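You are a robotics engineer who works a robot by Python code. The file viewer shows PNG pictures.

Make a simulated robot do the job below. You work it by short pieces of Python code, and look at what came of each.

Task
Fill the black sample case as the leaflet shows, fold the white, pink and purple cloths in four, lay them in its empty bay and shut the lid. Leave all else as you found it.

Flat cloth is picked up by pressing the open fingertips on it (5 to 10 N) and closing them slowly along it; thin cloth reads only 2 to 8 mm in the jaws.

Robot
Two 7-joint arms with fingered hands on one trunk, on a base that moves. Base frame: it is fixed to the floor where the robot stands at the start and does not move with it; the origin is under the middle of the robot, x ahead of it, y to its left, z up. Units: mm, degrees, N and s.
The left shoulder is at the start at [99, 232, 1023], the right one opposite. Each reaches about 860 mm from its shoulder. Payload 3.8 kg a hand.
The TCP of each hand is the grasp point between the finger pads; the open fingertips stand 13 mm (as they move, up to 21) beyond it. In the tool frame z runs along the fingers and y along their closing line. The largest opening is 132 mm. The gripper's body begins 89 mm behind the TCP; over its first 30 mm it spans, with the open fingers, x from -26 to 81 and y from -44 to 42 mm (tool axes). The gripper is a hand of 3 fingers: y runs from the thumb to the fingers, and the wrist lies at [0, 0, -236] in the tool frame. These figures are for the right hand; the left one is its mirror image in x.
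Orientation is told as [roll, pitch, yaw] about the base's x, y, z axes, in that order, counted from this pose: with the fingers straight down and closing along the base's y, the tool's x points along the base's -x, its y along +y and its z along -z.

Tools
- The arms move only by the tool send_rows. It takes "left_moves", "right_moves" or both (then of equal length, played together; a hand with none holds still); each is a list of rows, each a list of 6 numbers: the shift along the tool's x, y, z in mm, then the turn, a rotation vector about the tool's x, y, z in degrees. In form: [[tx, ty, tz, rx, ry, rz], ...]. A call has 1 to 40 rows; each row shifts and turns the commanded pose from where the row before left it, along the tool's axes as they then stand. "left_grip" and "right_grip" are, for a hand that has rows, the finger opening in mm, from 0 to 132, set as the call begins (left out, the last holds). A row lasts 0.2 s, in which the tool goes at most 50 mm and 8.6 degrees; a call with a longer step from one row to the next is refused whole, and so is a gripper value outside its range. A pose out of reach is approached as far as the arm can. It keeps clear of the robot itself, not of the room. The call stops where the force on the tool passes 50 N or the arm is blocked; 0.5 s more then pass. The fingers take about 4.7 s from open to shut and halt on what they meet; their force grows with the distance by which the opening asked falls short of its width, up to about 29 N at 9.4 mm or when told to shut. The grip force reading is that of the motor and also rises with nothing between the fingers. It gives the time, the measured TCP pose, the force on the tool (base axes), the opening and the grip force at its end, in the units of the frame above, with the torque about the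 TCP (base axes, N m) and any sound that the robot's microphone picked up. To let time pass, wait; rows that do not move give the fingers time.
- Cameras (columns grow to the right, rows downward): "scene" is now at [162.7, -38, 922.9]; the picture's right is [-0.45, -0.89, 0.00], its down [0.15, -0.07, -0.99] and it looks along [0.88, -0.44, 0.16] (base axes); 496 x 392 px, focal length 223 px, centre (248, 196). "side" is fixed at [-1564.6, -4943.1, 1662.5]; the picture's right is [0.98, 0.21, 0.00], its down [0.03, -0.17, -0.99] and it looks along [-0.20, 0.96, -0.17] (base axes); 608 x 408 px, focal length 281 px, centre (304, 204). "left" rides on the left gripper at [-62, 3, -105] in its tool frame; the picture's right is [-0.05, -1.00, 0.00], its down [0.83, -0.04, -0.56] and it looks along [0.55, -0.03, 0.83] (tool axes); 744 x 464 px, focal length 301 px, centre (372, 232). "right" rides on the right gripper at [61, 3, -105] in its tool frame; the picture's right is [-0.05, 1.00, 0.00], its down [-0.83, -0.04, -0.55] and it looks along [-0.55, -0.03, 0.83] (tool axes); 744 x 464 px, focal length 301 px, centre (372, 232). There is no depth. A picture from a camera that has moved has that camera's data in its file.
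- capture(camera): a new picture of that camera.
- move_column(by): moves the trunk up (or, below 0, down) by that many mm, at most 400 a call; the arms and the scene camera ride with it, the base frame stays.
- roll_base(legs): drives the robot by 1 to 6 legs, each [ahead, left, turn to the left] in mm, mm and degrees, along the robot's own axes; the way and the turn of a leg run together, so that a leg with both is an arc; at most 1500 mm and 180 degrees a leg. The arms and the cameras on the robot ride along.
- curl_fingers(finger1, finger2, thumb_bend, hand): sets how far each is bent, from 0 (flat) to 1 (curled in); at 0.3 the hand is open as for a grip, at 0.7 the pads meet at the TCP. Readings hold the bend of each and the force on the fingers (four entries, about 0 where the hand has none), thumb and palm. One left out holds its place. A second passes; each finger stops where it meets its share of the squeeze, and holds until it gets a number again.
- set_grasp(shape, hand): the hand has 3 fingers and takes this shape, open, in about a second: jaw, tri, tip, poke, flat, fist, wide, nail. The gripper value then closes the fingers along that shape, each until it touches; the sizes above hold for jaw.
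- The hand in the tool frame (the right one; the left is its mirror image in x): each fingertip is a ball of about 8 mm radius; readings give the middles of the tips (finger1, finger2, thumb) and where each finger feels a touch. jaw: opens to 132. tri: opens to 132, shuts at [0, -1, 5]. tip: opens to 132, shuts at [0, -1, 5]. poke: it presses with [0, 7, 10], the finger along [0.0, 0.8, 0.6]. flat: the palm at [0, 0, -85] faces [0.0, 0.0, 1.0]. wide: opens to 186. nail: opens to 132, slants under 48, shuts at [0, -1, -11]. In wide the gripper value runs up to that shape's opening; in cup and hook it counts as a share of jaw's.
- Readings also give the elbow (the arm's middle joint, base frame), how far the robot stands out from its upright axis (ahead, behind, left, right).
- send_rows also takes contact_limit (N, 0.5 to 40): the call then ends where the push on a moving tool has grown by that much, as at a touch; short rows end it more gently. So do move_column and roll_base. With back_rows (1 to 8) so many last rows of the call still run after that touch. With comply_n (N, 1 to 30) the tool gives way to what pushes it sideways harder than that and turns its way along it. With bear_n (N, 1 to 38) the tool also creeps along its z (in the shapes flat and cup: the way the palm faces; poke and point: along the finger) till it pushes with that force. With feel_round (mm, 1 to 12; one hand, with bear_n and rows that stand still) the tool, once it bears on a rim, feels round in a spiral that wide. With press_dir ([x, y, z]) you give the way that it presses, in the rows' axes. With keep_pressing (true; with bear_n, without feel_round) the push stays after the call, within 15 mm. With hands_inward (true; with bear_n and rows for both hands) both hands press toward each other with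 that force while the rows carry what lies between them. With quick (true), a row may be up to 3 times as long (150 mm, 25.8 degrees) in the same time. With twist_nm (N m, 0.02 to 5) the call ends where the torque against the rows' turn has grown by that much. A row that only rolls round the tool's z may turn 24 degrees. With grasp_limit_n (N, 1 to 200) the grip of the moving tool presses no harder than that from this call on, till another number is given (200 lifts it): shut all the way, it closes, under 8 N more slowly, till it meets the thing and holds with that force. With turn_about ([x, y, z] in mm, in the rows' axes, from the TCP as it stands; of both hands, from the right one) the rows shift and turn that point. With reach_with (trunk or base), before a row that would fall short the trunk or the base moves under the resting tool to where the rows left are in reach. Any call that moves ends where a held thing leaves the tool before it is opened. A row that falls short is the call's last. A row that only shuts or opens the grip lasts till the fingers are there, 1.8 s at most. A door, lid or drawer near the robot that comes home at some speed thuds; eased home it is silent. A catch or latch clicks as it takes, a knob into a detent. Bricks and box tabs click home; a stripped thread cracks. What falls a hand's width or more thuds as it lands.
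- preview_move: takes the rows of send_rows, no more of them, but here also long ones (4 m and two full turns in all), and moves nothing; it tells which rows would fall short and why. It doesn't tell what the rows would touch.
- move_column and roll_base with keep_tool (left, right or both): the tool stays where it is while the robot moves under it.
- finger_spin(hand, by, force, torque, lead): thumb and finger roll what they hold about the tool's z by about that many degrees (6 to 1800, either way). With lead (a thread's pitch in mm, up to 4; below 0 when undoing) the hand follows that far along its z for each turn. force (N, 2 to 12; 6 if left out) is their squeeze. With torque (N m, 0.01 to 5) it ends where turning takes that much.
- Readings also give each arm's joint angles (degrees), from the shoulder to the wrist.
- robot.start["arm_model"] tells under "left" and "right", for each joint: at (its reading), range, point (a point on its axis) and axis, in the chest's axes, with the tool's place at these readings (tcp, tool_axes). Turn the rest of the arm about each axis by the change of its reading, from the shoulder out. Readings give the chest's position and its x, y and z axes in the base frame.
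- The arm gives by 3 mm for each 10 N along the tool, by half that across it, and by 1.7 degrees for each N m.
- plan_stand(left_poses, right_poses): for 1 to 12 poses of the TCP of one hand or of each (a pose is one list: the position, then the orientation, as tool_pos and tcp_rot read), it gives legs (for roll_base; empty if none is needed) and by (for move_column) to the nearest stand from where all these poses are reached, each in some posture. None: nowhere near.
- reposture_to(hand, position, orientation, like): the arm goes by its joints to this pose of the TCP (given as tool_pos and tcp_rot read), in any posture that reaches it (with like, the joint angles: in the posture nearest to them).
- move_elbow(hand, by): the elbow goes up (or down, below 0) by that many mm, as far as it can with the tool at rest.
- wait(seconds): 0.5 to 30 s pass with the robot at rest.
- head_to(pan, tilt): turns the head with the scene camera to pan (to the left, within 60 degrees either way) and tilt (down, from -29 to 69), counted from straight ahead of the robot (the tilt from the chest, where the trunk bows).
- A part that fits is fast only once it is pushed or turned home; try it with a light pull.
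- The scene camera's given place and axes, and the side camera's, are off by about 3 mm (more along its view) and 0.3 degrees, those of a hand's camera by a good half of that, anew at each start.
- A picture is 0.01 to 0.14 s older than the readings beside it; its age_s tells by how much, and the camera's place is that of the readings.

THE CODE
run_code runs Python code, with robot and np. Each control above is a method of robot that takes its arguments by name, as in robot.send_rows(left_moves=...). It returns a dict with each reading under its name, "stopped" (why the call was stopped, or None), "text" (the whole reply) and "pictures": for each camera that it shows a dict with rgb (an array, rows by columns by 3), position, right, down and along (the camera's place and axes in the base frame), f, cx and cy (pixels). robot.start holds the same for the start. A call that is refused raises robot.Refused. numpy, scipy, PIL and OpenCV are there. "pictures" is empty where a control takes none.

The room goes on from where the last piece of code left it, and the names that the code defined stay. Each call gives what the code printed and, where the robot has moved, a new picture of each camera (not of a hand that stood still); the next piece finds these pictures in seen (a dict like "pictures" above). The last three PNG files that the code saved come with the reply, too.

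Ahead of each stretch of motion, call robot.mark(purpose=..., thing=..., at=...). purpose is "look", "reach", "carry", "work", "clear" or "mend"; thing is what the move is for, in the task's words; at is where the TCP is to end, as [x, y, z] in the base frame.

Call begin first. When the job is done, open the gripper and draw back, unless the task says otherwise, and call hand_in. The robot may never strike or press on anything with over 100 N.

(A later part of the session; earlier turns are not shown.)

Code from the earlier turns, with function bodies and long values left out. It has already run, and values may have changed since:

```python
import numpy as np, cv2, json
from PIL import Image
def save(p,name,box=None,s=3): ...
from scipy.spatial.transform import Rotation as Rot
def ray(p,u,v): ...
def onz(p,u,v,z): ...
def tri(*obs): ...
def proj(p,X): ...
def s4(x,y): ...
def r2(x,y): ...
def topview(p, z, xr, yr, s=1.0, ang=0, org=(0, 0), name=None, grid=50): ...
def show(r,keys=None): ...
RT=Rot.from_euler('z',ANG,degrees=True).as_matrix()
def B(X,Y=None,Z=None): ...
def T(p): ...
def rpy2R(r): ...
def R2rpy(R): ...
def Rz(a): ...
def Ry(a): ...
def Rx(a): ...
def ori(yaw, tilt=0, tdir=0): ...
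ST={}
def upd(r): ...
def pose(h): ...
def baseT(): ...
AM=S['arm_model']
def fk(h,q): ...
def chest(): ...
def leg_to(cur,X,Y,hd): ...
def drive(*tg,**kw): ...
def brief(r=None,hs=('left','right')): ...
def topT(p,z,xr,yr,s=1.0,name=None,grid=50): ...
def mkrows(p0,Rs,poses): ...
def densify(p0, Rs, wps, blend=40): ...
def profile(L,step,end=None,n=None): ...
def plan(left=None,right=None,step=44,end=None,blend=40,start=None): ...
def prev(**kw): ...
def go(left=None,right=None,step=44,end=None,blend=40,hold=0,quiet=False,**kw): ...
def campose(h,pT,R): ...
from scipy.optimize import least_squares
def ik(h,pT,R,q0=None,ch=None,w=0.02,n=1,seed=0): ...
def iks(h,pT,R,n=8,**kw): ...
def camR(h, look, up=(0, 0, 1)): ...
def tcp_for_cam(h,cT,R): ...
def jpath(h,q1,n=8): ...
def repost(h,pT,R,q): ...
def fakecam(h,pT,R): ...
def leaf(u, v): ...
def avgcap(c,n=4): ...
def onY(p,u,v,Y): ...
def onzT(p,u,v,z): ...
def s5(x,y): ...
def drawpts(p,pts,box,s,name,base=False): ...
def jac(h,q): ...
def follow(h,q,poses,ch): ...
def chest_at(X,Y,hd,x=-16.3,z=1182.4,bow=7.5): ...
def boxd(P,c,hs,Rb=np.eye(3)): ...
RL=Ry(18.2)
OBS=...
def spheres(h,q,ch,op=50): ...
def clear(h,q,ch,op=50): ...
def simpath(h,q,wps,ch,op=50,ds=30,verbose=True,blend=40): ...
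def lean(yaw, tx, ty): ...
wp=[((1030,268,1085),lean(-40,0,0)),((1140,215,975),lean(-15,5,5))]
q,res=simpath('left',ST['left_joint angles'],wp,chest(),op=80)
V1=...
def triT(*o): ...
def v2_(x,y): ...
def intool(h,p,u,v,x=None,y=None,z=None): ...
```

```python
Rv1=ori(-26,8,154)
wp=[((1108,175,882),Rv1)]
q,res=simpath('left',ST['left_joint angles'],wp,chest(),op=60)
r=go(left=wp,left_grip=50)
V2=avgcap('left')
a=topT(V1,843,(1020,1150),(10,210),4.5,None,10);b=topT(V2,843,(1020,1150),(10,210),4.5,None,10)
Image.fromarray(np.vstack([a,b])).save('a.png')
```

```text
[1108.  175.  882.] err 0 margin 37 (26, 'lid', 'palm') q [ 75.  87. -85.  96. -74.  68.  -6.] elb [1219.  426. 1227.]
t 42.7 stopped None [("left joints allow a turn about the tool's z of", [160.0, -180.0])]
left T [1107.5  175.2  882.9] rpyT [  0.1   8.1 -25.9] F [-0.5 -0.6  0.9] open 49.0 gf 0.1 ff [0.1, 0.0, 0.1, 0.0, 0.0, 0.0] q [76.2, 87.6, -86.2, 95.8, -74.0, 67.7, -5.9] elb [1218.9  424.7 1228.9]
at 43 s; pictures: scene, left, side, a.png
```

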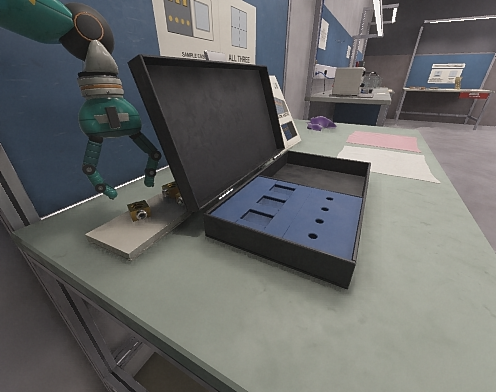

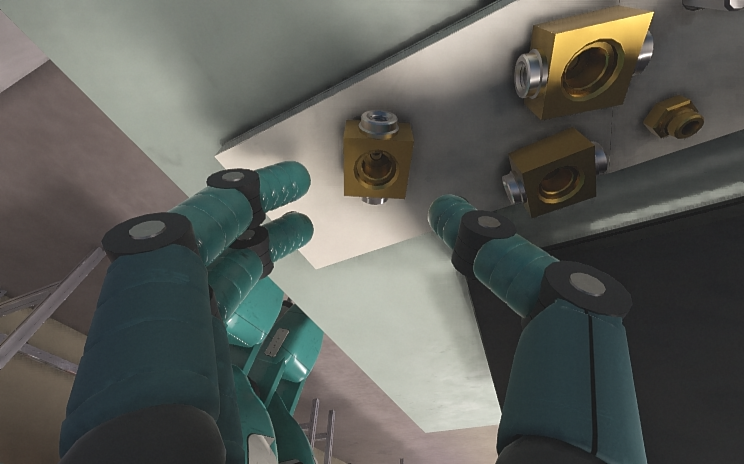

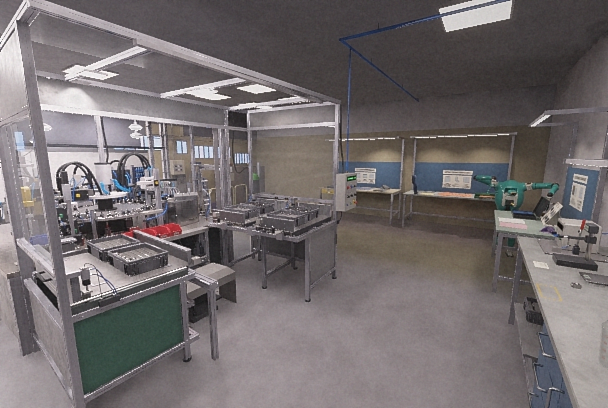

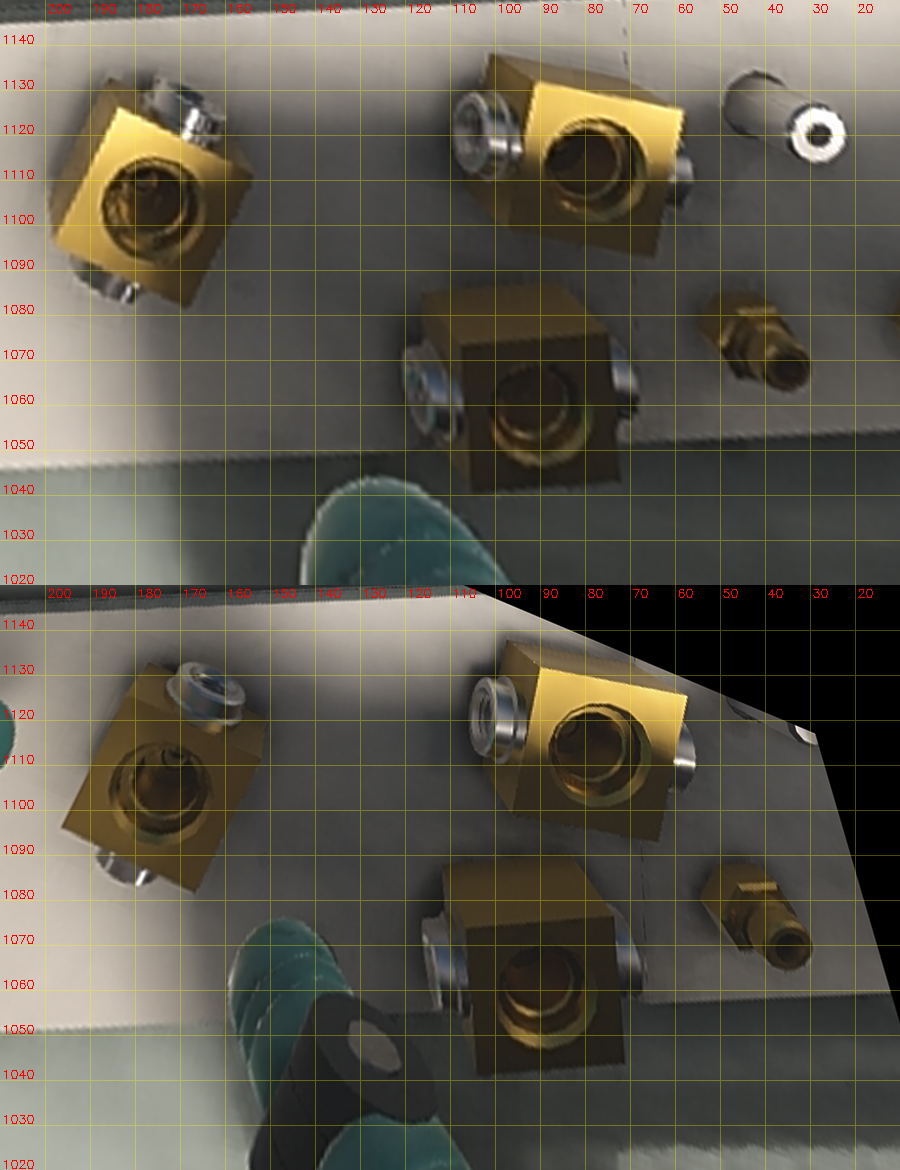

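```python
def tipsov(h,p,box,s,name=None,extra=[]):
    tp,tR=pose(h)
    im=np.array(Image.fromarray(p['rgb']).crop(box).resize((int((box[2]-box[0])*s),int((box[3]-box[1])*s)),Image.LANCZOS))
    for t in ST[h+'_fingertips']:
        X=tp+tR@np.array(t);d=X-p['position'];n=d/np.linalg.norm(d);a=np.cross(n,[0,0,1.]);a/=np.linalg.norm(a);b=np.cross(n,a)
        for th in np.linspace(0,2*np.pi,40):
            u=(proj(p,X+8*(a*np.cos(th)+b*np.sin(th)))-box[:2])*s;cv2.circle(im,(int(u[0]),int(u[1])),1,(255,0,0),-1)
    for q in extra:
        u=(proj(p,B(q))-box[:2])*s;cv2.circle(im,(int(u[0]),int(u[1])),2,(0,255,0),-1)
    if name:Image.fromarray(im).save(name)
    return im
def sq(c,yaw,w=33,l=33,z=None):
    c=np.array(c,float);return [c+Rz(yaw)@np.array([a*l/2,b*w/2,0]) for a,b in((1,1),(1,-1),(-1,-1),(-1,1))]
print(ST['left_fingertips'])
_=tipsov('left',V2,(220,90,520,280),4.5,'a.png',sq((1103.7,174.7,843),-26)+sq((1103.7,174.7,821),-26))
tp,tR=pose('left');print(tR.T@(V2['position']-tp),tR.T@V2['along']*100,tR.T@V2['down']*100)
```

```text
[[-11.6, 33.5, 6.2], [12.6, 32.5, 6.0], [0.4, -32.7, 4.4]]
[ -61.1    2.9 -104.4] [55.3 -2.9 83.3] [ 83.2  -4.4 -55.4]
at 43 s; pictures: a.png
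```

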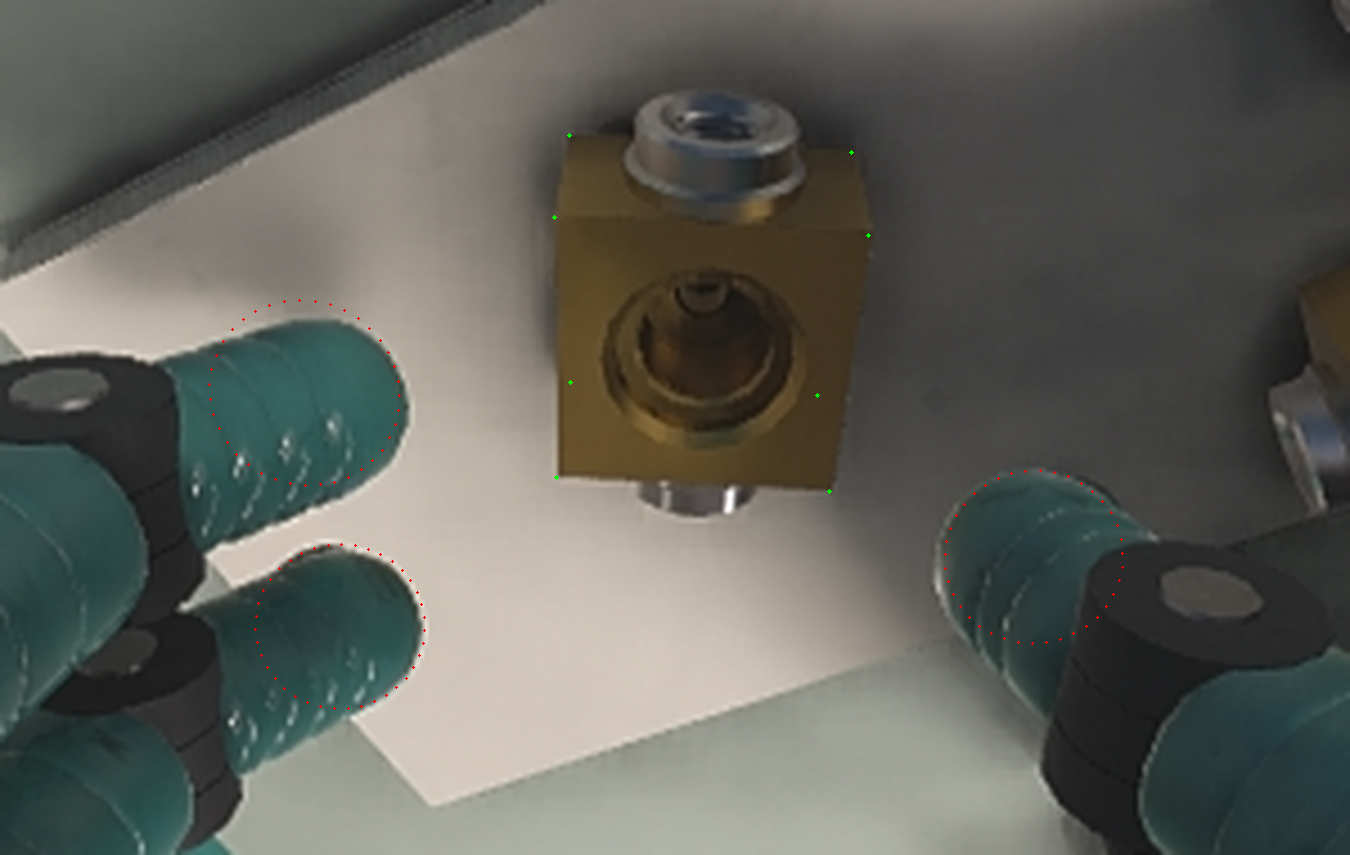

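```python
def tcp_for_tip(tipT,R,dz=5.): return np.array(tipT,float)-T(R[:,2])*dz
def grip(h,w,n=2,**kw):
    r=upd(robot.send_rows(**{h+'_moves':[[0.]*6]*n,h+'_grip':w},**kw));brief(r,[h]);return r
g=tcp_for_tip((1103.7,174.6,836),Rv1)
r=go(left=[(g,Rv1)],step=20,end=8)
r=grip('left',0,n=3,grasp_limit_n=14)
print(ST['left_fingertips'])
G1=avgcap('left');_=tipsov('left',G1,(220,90,520,290),4,'a.png',sq((1103.7,174.7,843),-26)+sq((1103.7,174.7,821),-26))
```

```text
t 44.0 stopped None [("left joints allow a turn about the tool's z of", [160.0, -180.0])]
left T [1105.   173.9  840.3] rpyT [ -0.    8.  -25.8] F [-0.7 -0.3  1.2] open 49.6 gf 0.2 ff [0.1, 0.0, 0.0, 0.0, 0.1, 0.0] q [72.3, 84.1, -87.2, 93.5, -76.0, 63.0, -6.0] elb [1215.5  413.6 1210.1]
t 45.5 stopped None [('left_mean force', [-0.58, -0.38, 1.05]), ('left_touch', [[-11.7, 16.3, 5.1], [11.6, 17.2, 4.6], [0.2, -16.9, 4.3]]), ('right_mean force', [0.09, -0.16, 0.01]), ("left joints allow a turn about the tool's z of", [160.0, -180.0])]
left T [1104.8  173.9  839.8] rpyT [ -0.    8.  -25.8] F [-0.4 -0.7  0.8] open 28.8 gf 14.1 ff [6.4, 6.9, 0.1, 0.0, 13.6, 0.1] q [72.3, 84.1, -87.2, 93.6, -76.1, 63.0, -5.9] elb [1215.7  413.7 1209.1]
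[[-11.8, 21.5, 5.4], [12.0, 21.7, 6.1], [0.2, -23.2, 3.7]]
at 46 s; pictures: scene, left, side, a.png
```

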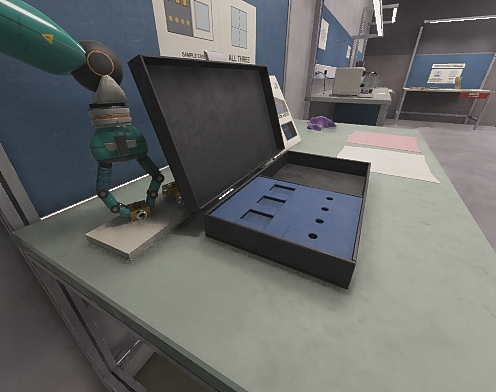

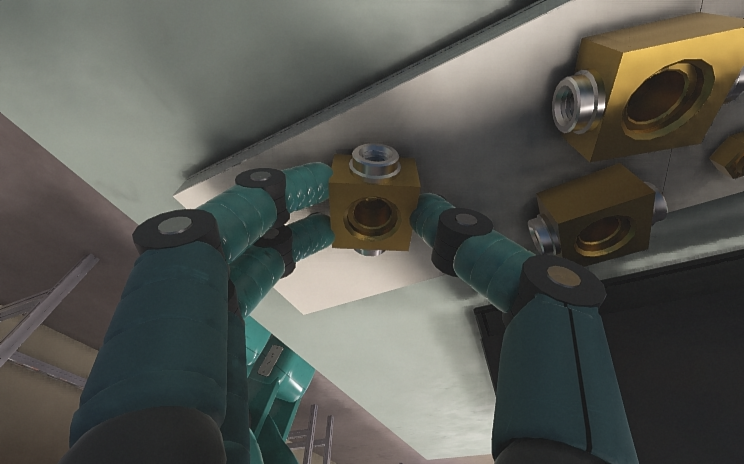

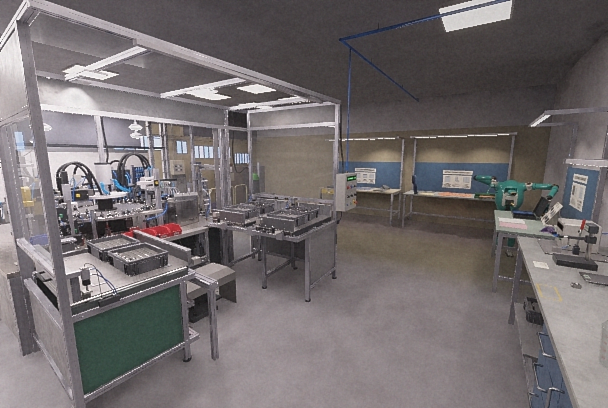

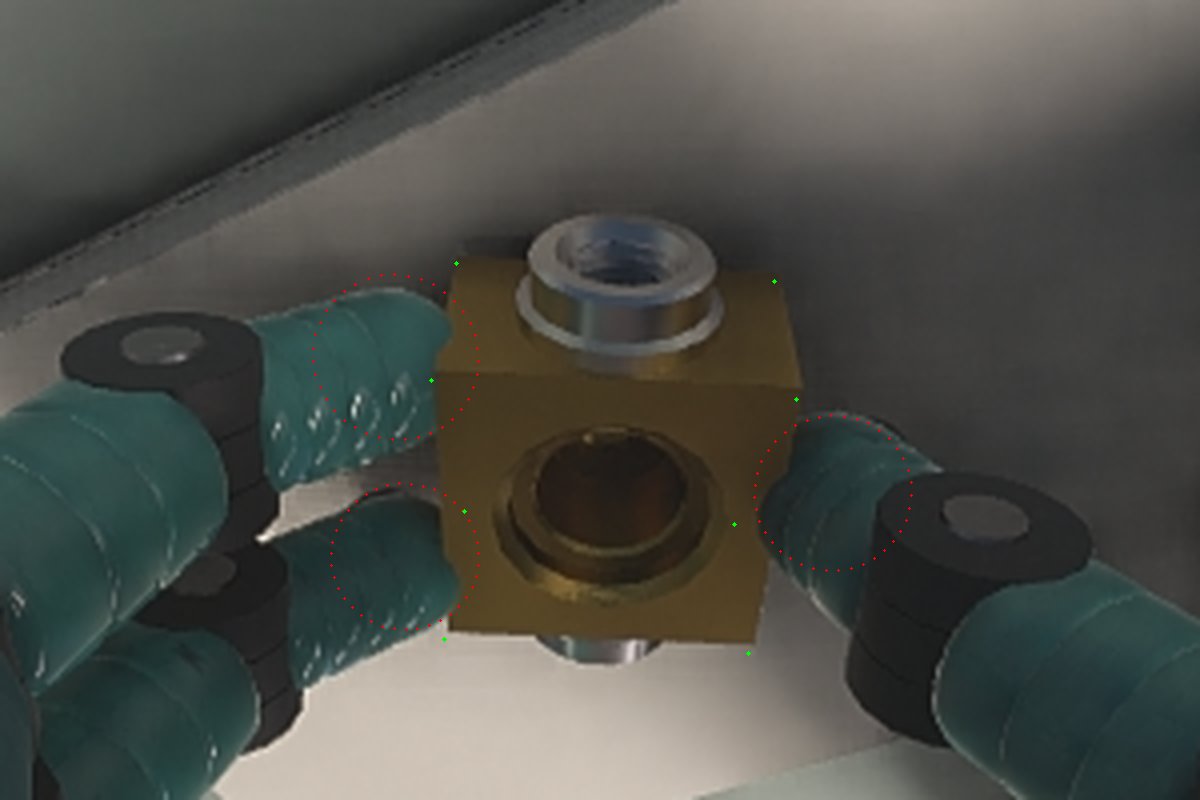

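```python
def pnp(p,obj,px,c0,R0_):
    # obj: points in the thing's frame; returns its centre and rotation in the table frame
    def f(x):
        Rr=Rot.from_rotvec(x[3:]).as_matrix()@R0_
        return np.concatenate([proj(p,B(x[:3]+Rr@np.array(o,float)))-np.array(u) for o,u in zip(obj,px)])
    o=least_squares(f,np.r_[c0,0,0,0]);Rr=Rot.from_rotvec(o.x[3:]).as_matrix()@R0_
    return o.x[:3],Rr,np.abs(o.fun).max()
VB=[(16.5,16.5,0),(16.5,-16.5,0),(-16.5,-16.5,0),(-16.5,16.5,0),(16.5,16.5,-22),(16.5,-16.5,-22)]
px=[np.array(u)/4+(220,90) for u in [(436,372),(802,387),(756,643),(449,630),(462,256),(782,272)]]
c,Rr,e=pnp(G1,VB,px,(1104,174,843),Rz(-26));print(c,Rot.from_matrix(Rr).as_euler('xyz',degrees=True),e)
tp,tR=pose('left');HV=(tR.T@(B(c)-tp),tR.T@RT@Rr);print(HV[0])
Rp=ori(0,8,180)
wp=[((1100,182,885),None,25),((1060,235,905),ori(-15,8,165)),((920,232,910),Rp,60),((868,100,912),None,60),((869,-13,905),None)]
q,res=simpath('left',ST['left_joint angles'],wp,chest(),op=40)
robot.mark(purpose="carry",thing="first valve body",at=list(B(869,-13,868)))
if min(a[0][0] for a in res)>10:
    r=go(left=wp);W1=avgcap('left')
    _=topT(W1,856,(740,960),(-80,160),5,'a.png',10)
```

```text
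[1104.2  173.9  842.4] [ -0.5  -0.2 -25.5] 0.5675041670917267
[ 0.9 -0.2 -2.5]
[1100.  182.  885.] err 0 margin 45 (20, 'lid', 'fore') q [ 76.  88. -86.  99. -75.  67.  -4.] elb [1221.  429. 1232.]
[1060.  235.  905.] err 0 margin 28 (19, 'lid', 'palm') q [ 77.  96. -86. 116. -78.  64.  18.] elb [1231.  465. 1253.]
[920. 232. 910.] err 0 margin 18 (28, 'lid', 'fing') q [ 84.  80. -84. 126. -88.  66.  63.] elb [1195.  383. 1233.]
[868. 100. 912.] err 0 margin 24 (25, 'lid', 'cam') q [ 88.  59. -83.  94. -82.  71.  52.] elb [1115.  299. 1210.]
[869. -13. 905.] err 0 margin 38 (42, 'lid', 'cam') q [ 89.  41. -82.  54. -77.  77.  29.] elb [1027.  255. 1184.]
t 48.7 stopped None [('left_touch', [[-11.8, 16.9, 5.0], [12.6, 16.6, 5.3], [0.1, -16.8, 4.3]]), ("left joints allow a turn about the tool's z of", [200.0, -140.0])]
left T [867.6 -11.9 906.2] rpyT [-0.1  7.9 -0.3] F [-0.8 -0.5 -0.7] open 28.8 gf 13.8 ff [6.5, 6.9, 0.0, 0.0, 13.5, 0.0] q [89.1, 40.9, -81.4, 54.3, -77.8, 76.9, 29.5] elb [1027.   255.7 1185.2]
at 49 s; pictures: scene, left, side, a.png
```

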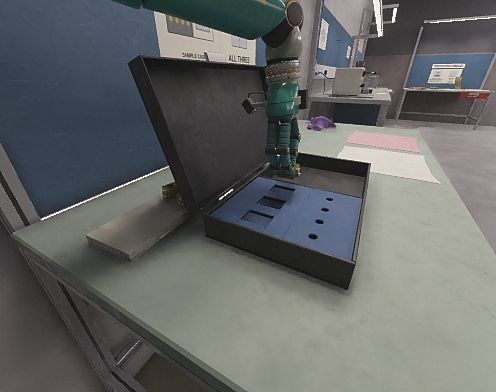

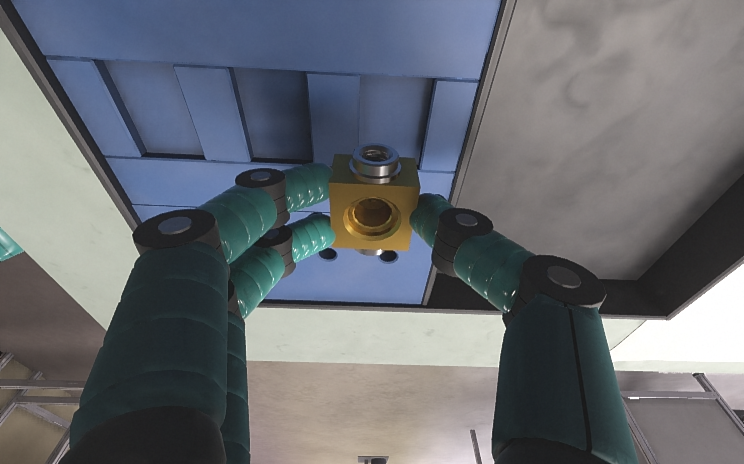

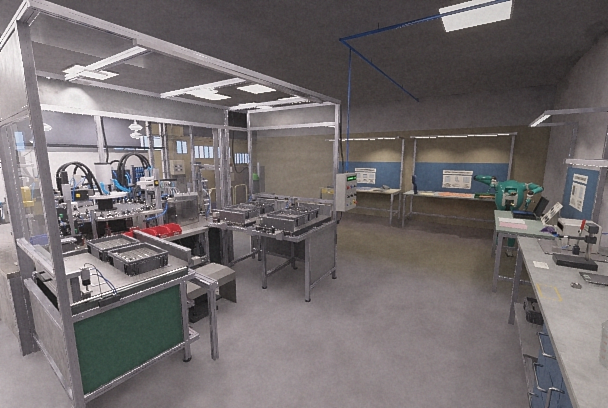

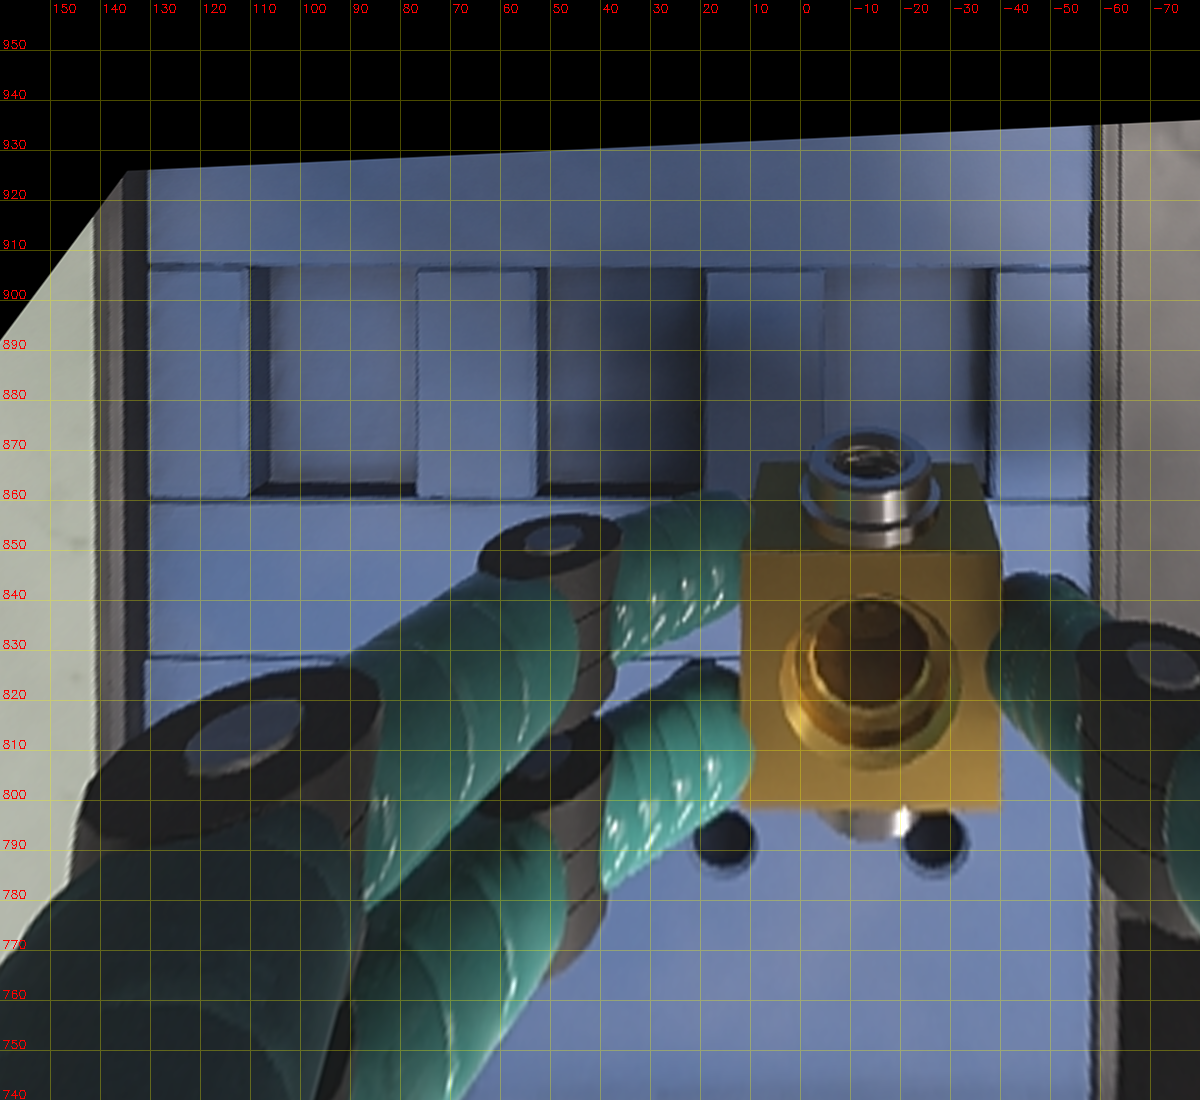

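```python
def tcp_for(cT,R,H): return np.array(cT,float)-T(R@H[0])
g=tcp_for((879,-22.5,886),Rp,HV)
r=go(left=[(g,Rp)],step=20,end=8);W2=avgcap('left')
print(T(W1['position']),T(W2['position']))
a=topT(W1,846,(840,930),(-70,140),6,None,10);b=topT(W2,846,(840,930),(-70,140),6,None,10)
Image.fromarray(np.vstack([a,b])).save('a.png')
```

```text
t 49.6 stopped None [('left_touch', [[-12.1, 16.7, 4.3], [12.2, 17.1, 5.0], [0.7, -17.0, 4.7]]), ("left joints allow a turn about the tool's z of", [190.0, -150.0])]
left T [880.4 -22.4 882.5] rpyT [-0.1  7.9  0.3] F [-1.1 -0.4 -1.2] open 28.8 gf 14.0 ff [6.5, 6.9, 0.0, 0.0, 13.4, 0.1] q [87.1, 38.4, -81.4, 47.8, -77.8, 75.7, 25.2] elb [1017.   253.9 1168.9]
[ 942.6   -9.2 1001.4] [955.3 -18.8 977.6]
at 50 s; pictures: scene, left, side, a.png
```

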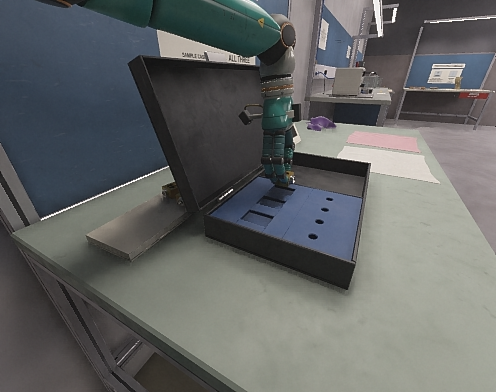

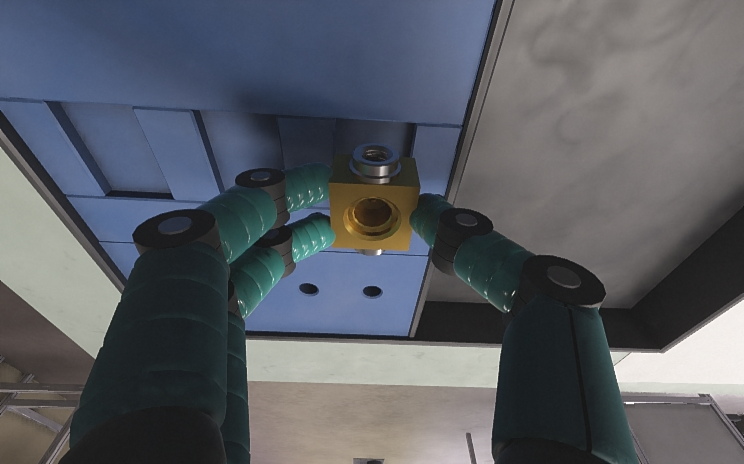

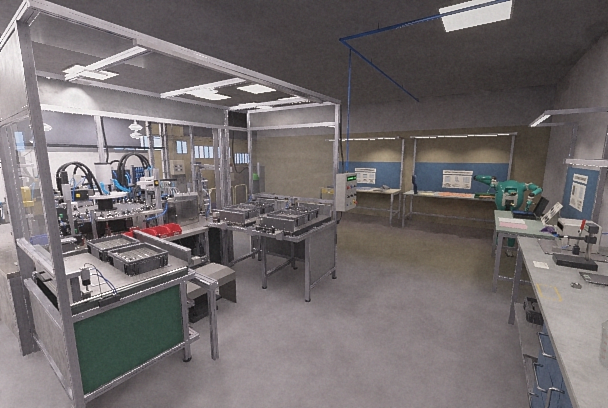

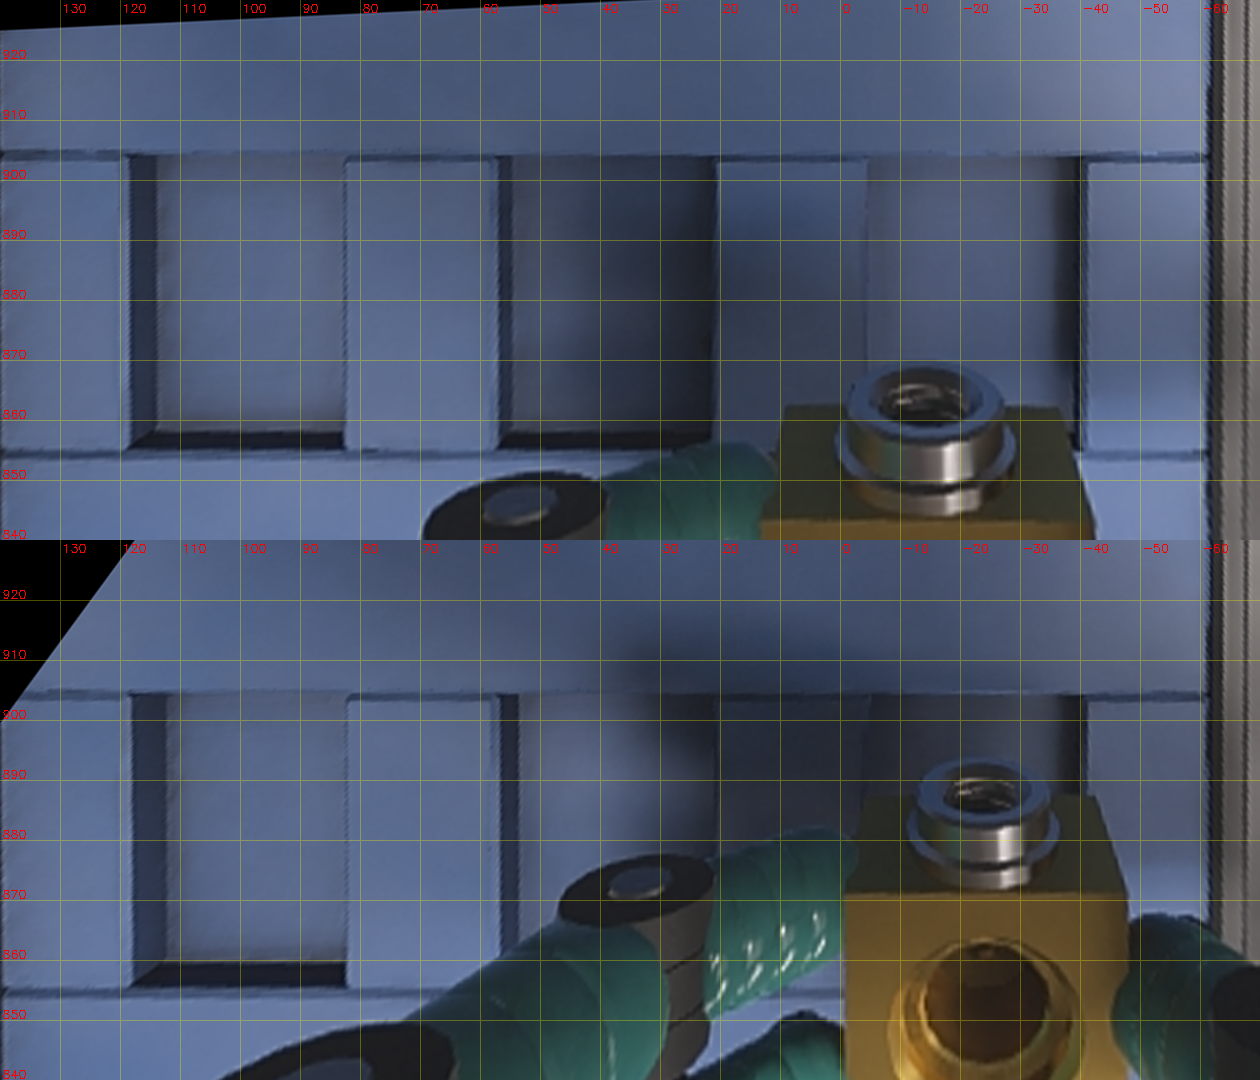

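```python
def held(h,H):
    tp,tR=pose(h);return T(tp+tR@H[0]),Rot.from_matrix(RT.T@tR@H[1]).as_euler('xyz',degrees=True)
print(held('left',HV))
Rq=RT@HV[1].T   # valve square to the table
print(R2rpy(RT.T@Rq))
r=go(left=[(tcp_for((879.5,-22.9,872),Rq,HV),Rq,3),(tcp_for((879.5,-22.9,858),Rq,HV),None)],step=5,end=3,contact_limit=5)
print(held('left',HV))
W3=avgcap('left');save(W3,'a.png',(220,90,520,290),4)
```

```text
(array([879.8, -22.6, 885.1]), array([-0.6, -0.3,  0.6]))
[ 0.5  8.2 -0.2]
t 51.8 stopped stopped in row 7 (left hand): the force on the tool changed by as much as was asked; the commanded pose now lies on the row's line, as far along as the tool got [('left_touch', [[-12.1, 16.2, 4.2], [11.7, 17.1, 5.7], [0.0, -17.0, 3.6]]), ("left joints allow a turn about the tool's z of", [190.0, -150.0]), ('stopped in row 7 (left hand)', "the force on the tool changed by as much as was asked; the commanded pose now lies on the row's line, as far along as the tool got")]
left T [880.3 -22.1 859.3] rpyT [ 0.4  8.  -0.2] F [-0.   0.1 -1.2] open 29.1 gf 14.6 ff [7.0, 7.0, 0.0, 0.0, 13.5, 0.0] q [85.4, 36.2, -81.6, 44.4, -77.9, 74.7, 22.9] elb [1008.9  253.  1155.1]
(array([879.7, -22.3, 861.9]), array([-0.1, -0.2,  0.1]))
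at 52 s; pictures: scene, left, side, a.png
```

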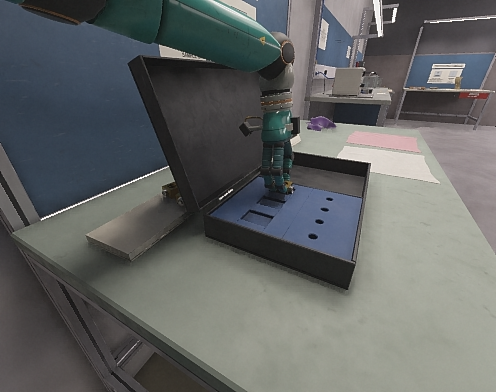

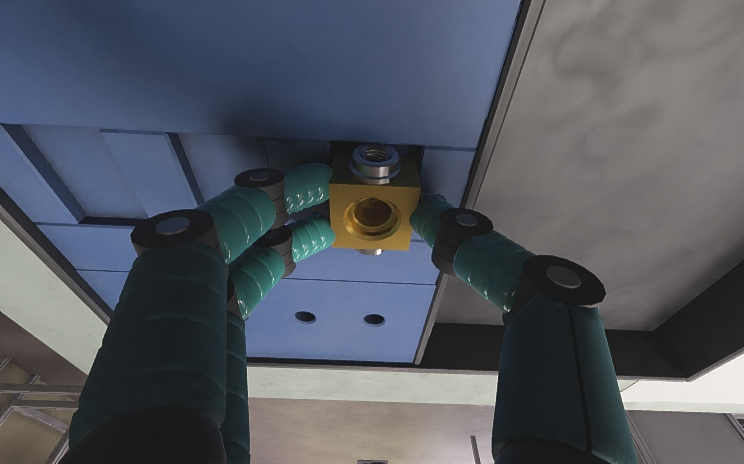

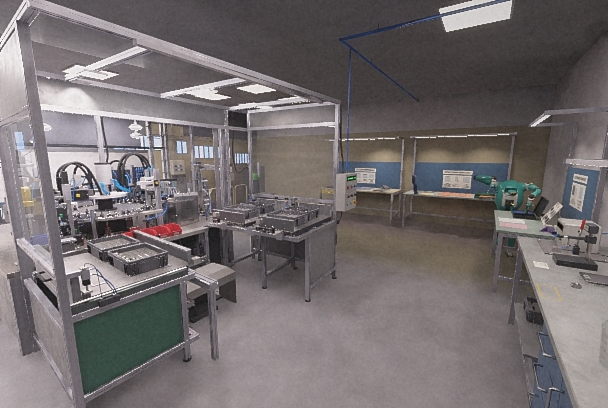

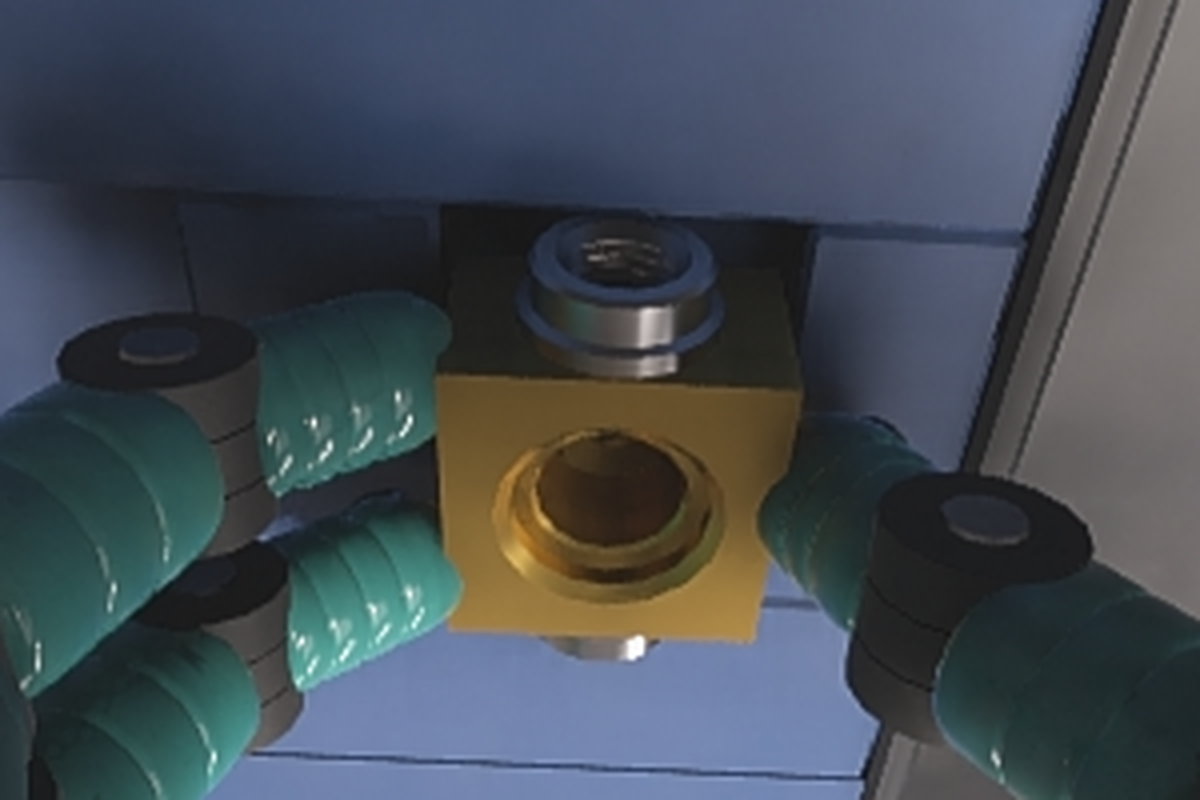

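```python
def spheres(h,q,ch,op=50):
    c,C=ch;P,Q,J,pts=jac(h,q);sg=1 if h=='right' else -1;o=op/2
    L=[(pts[1]+(pts[3]-pts[1])*t,55,'upper') for t in(.5,.75,1)]+[(pts[3]+(pts[5]-pts[3])*t,50-12*t,'fore') for t in np.linspace(.1,1,9)]
    for v,r,n in [((0,18,-110),28,'palm'),((0,-18,-110),28,'palm'),((0,0,-150),36,'palm'),((0,0,-195),34,'palm'),((62*sg,3,-112),22,'cam')]+[((x,s*y,z),r,'fing') for x,s in((12,1),(-12,1),(0,-1)) for y,z,r in((o+8,5,8),(o*.75+24,-20,10),(o*.55+36,-53,12))]:
        L.append((P+Q@np.array(v,float),r,n))
    return np.array([T(c+C@l[0]) for l in L]),np.array([l[1] for l in L]),[l[2] for l in L]
OBS['lid']=(np.array([1021,-70,972.]),np.array([15,220,123.]),RL);OBS['tab']=(np.array([1067,-68,1101.]),np.array([5,32,16.]),RL)
def check(h,wp,op=40,blend=40,ch=None):
    ch=ch or chest();p0,Q=pose(h);f,L=densify(p0,Q,wp,blend);us=np.linspace(0,L,int(L/15)+2)[1:]
    o=follow(h,ST[h+'_joint angles'],[f(u) for u in us],ch);rg=np.array(AM[h]['range'])
    cl=[clear(h,a[0],ch,op) for a in o];i=min(range(len(cl)),key=lambda k:cl[k][0])
    mg=min(np.min(np.minimum(a[0]-rg[:,0],rg[:,1]-a[0])) for a in o);err=max(a[1] for a in o)
    print('check: least',cl[i],'at',T(f(us[i])[0]).round(),'end',cl[-1],'margin %.0f err %.1f'%(mg,err),'q',o[-1][0].round());return cl[i][0] if err<3 else -99
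Rv2=lean(-101,5,5)
tp=T(pose('left')[0])
wp=[(tp+(-2,0,38),None,15),((868,110,905),lean(0,4,0),60),((905,235,905),lean(0,4,0),60),((1100,232,905),lean(-25,5,5),60),((1135,150,900),lean(-90,5,5),40),((1117,80,882),Rv2)]
ok=check('left',wp,42)
if ok>8:
    robot.mark(purpose="clear",thing="first valve body",at=list(B(tp+(0,0,38))))
    r=grip('left',41,n=1)
    robot.mark(purpose="reach",thing="second valve body",at=list(B(1112,77,841)))
    r=go(left=wp);V3=avgcap('left')
    _=topT(V3,843,(1020,1150),(-20,130),7,'a.png',10)
```

```text
check: least (26, 'lid', 'cam') at [879. -22. 874.] end (27, 'lid', 'palm') margin 17 err 0.3 q [ 78.  77. -85.  80. -77.  64. -85.]
t 53.0 stopped None [('left_mean force', [0.39, 0.13, -0.13]), ('right_mean force', [-0.13, -0.12, 0.04]), ("left joints allow a turn about the tool's z of", [190.0, -150.0])]
left T [879.9 -22.3 859.3] rpyT [ 0.8  8.3 -0.6] F [0.2 0.2 0.4] open 39.4 gf 0.1 ff [0.4, 0.0, 0.1, 0.1, 0.0, 0.0] q [85.3, 35.6, -81.3, 43.1, -77.5, 75.2, 21.5] elb [1006.   251.7 1154. ]
t 58.1 stopped None [("left joints allow a turn about the tool's z of", [80.0, -260.0])]
left T [1116.2   80.8  881.9] rpyT [  -4.1   -6.2 -100.9] F [ 0.9  0.5 -0.6] open 40.0 gf 0.0 ff [0.0, 0.0, 0.0, 0.0, 0.0, 0.0] q [78.2, 77.9, -85.6, 80.4, -76.9, 63.8, -85.0] elb [1194.4  379.5 1212. ]
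at 58 s; pictures: scene, left, side, a.png
```

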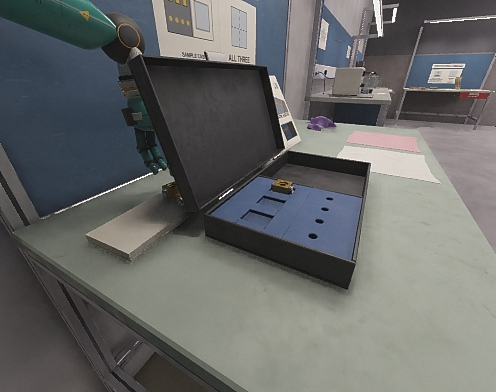

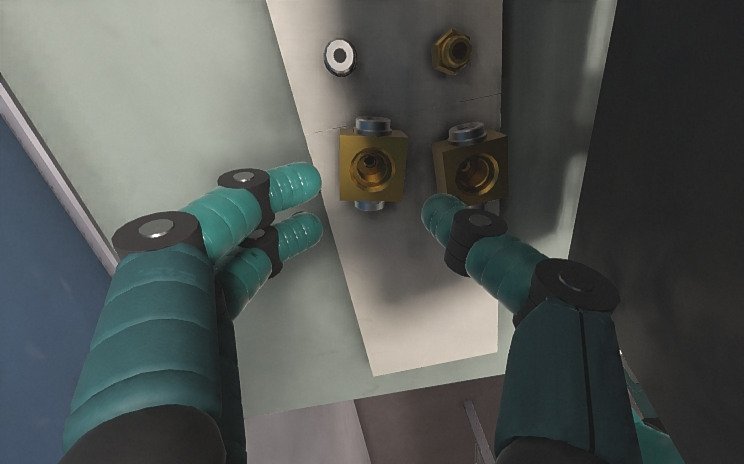

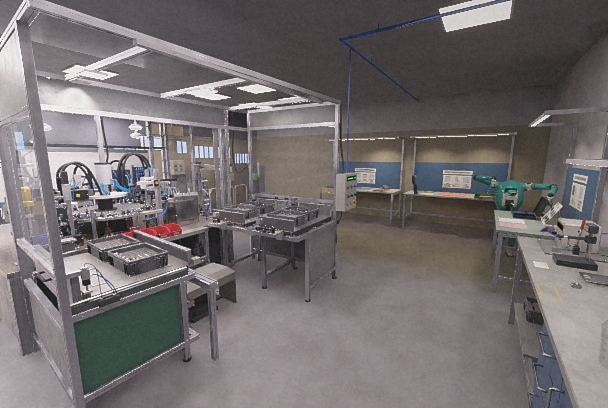

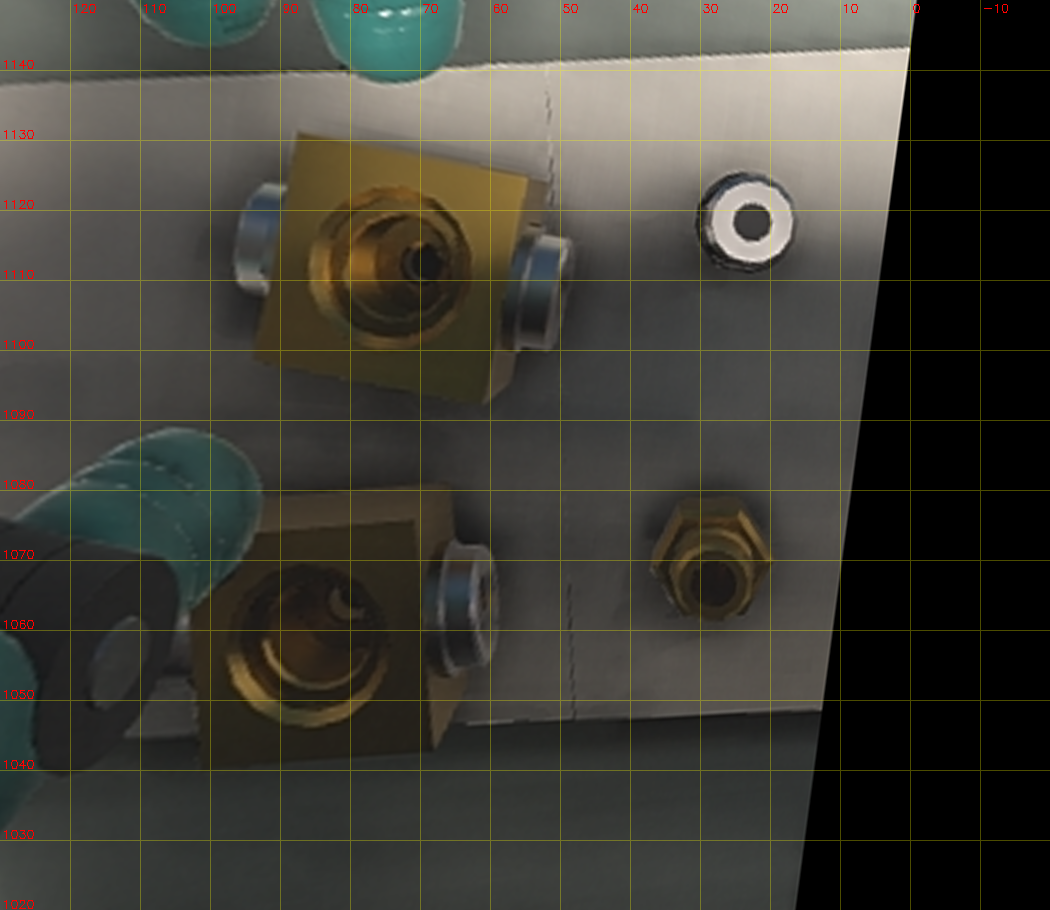

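```python
g=tcp_for_tip((1112.8,74.0,836.5),Rv2)
r=go(left=[(g+(0,0,25),Rv2,10),(g,Rv2)],step=12,end=6,contact_limit=4)
if not r['stopped']:
    r=grip('left',0,n=3,grasp_limit_n=14)
G2=avgcap('left');_=tipsov('left',G2,(220,90,520,290),4,'a.png',sq((1111.6,74.2,843),79)+sq((1111.6,74.2,821),79))
```

```text
t 60.1 stopped None [("left joints allow a turn about the tool's z of", [80.0, -260.0])]
left T [1113.5   74.8  840.3] rpyT [  -3.7   -5.9 -100.9] F [0.2 0.2 0.4] open 40.0 gf 0.1 ff [0.1, 0.1, 0.1, 0.0, 0.0, 0.0] q [74.9, 73.7, -86.1, 76.5, -78.3, 60.4, -85.4] elb [1185.7  366.6 1189. ]
t 61.5 stopped None [('left_mean force', [-0.06, 0.14, 0.18]), ('left_touch', [[-11.1, 17.1, 5.2], [11.9, 17.4, 6.0], [0.1, -17.1, 4.1]]), ('right_mean force', [-0.09, -0.2, 0.2]), ("left joints allow a turn about the tool's z of", [80.0, -260.0])]
left T [1113.3   74.8  840.4] rpyT [  -3.6   -5.9 -100.9] F [-0.1  0.2  0.1] open 29.1 gf 13.9 ff [6.5, 6.7, 0.0, 0.0, 13.4, 0.0] q [74.9, 73.7, -86.2, 76.6, -78.4, 60.4, -85.3] elb [1185.7  366.6 1189. ]
at 62 s; pictures: scene, left, side, a.png
```

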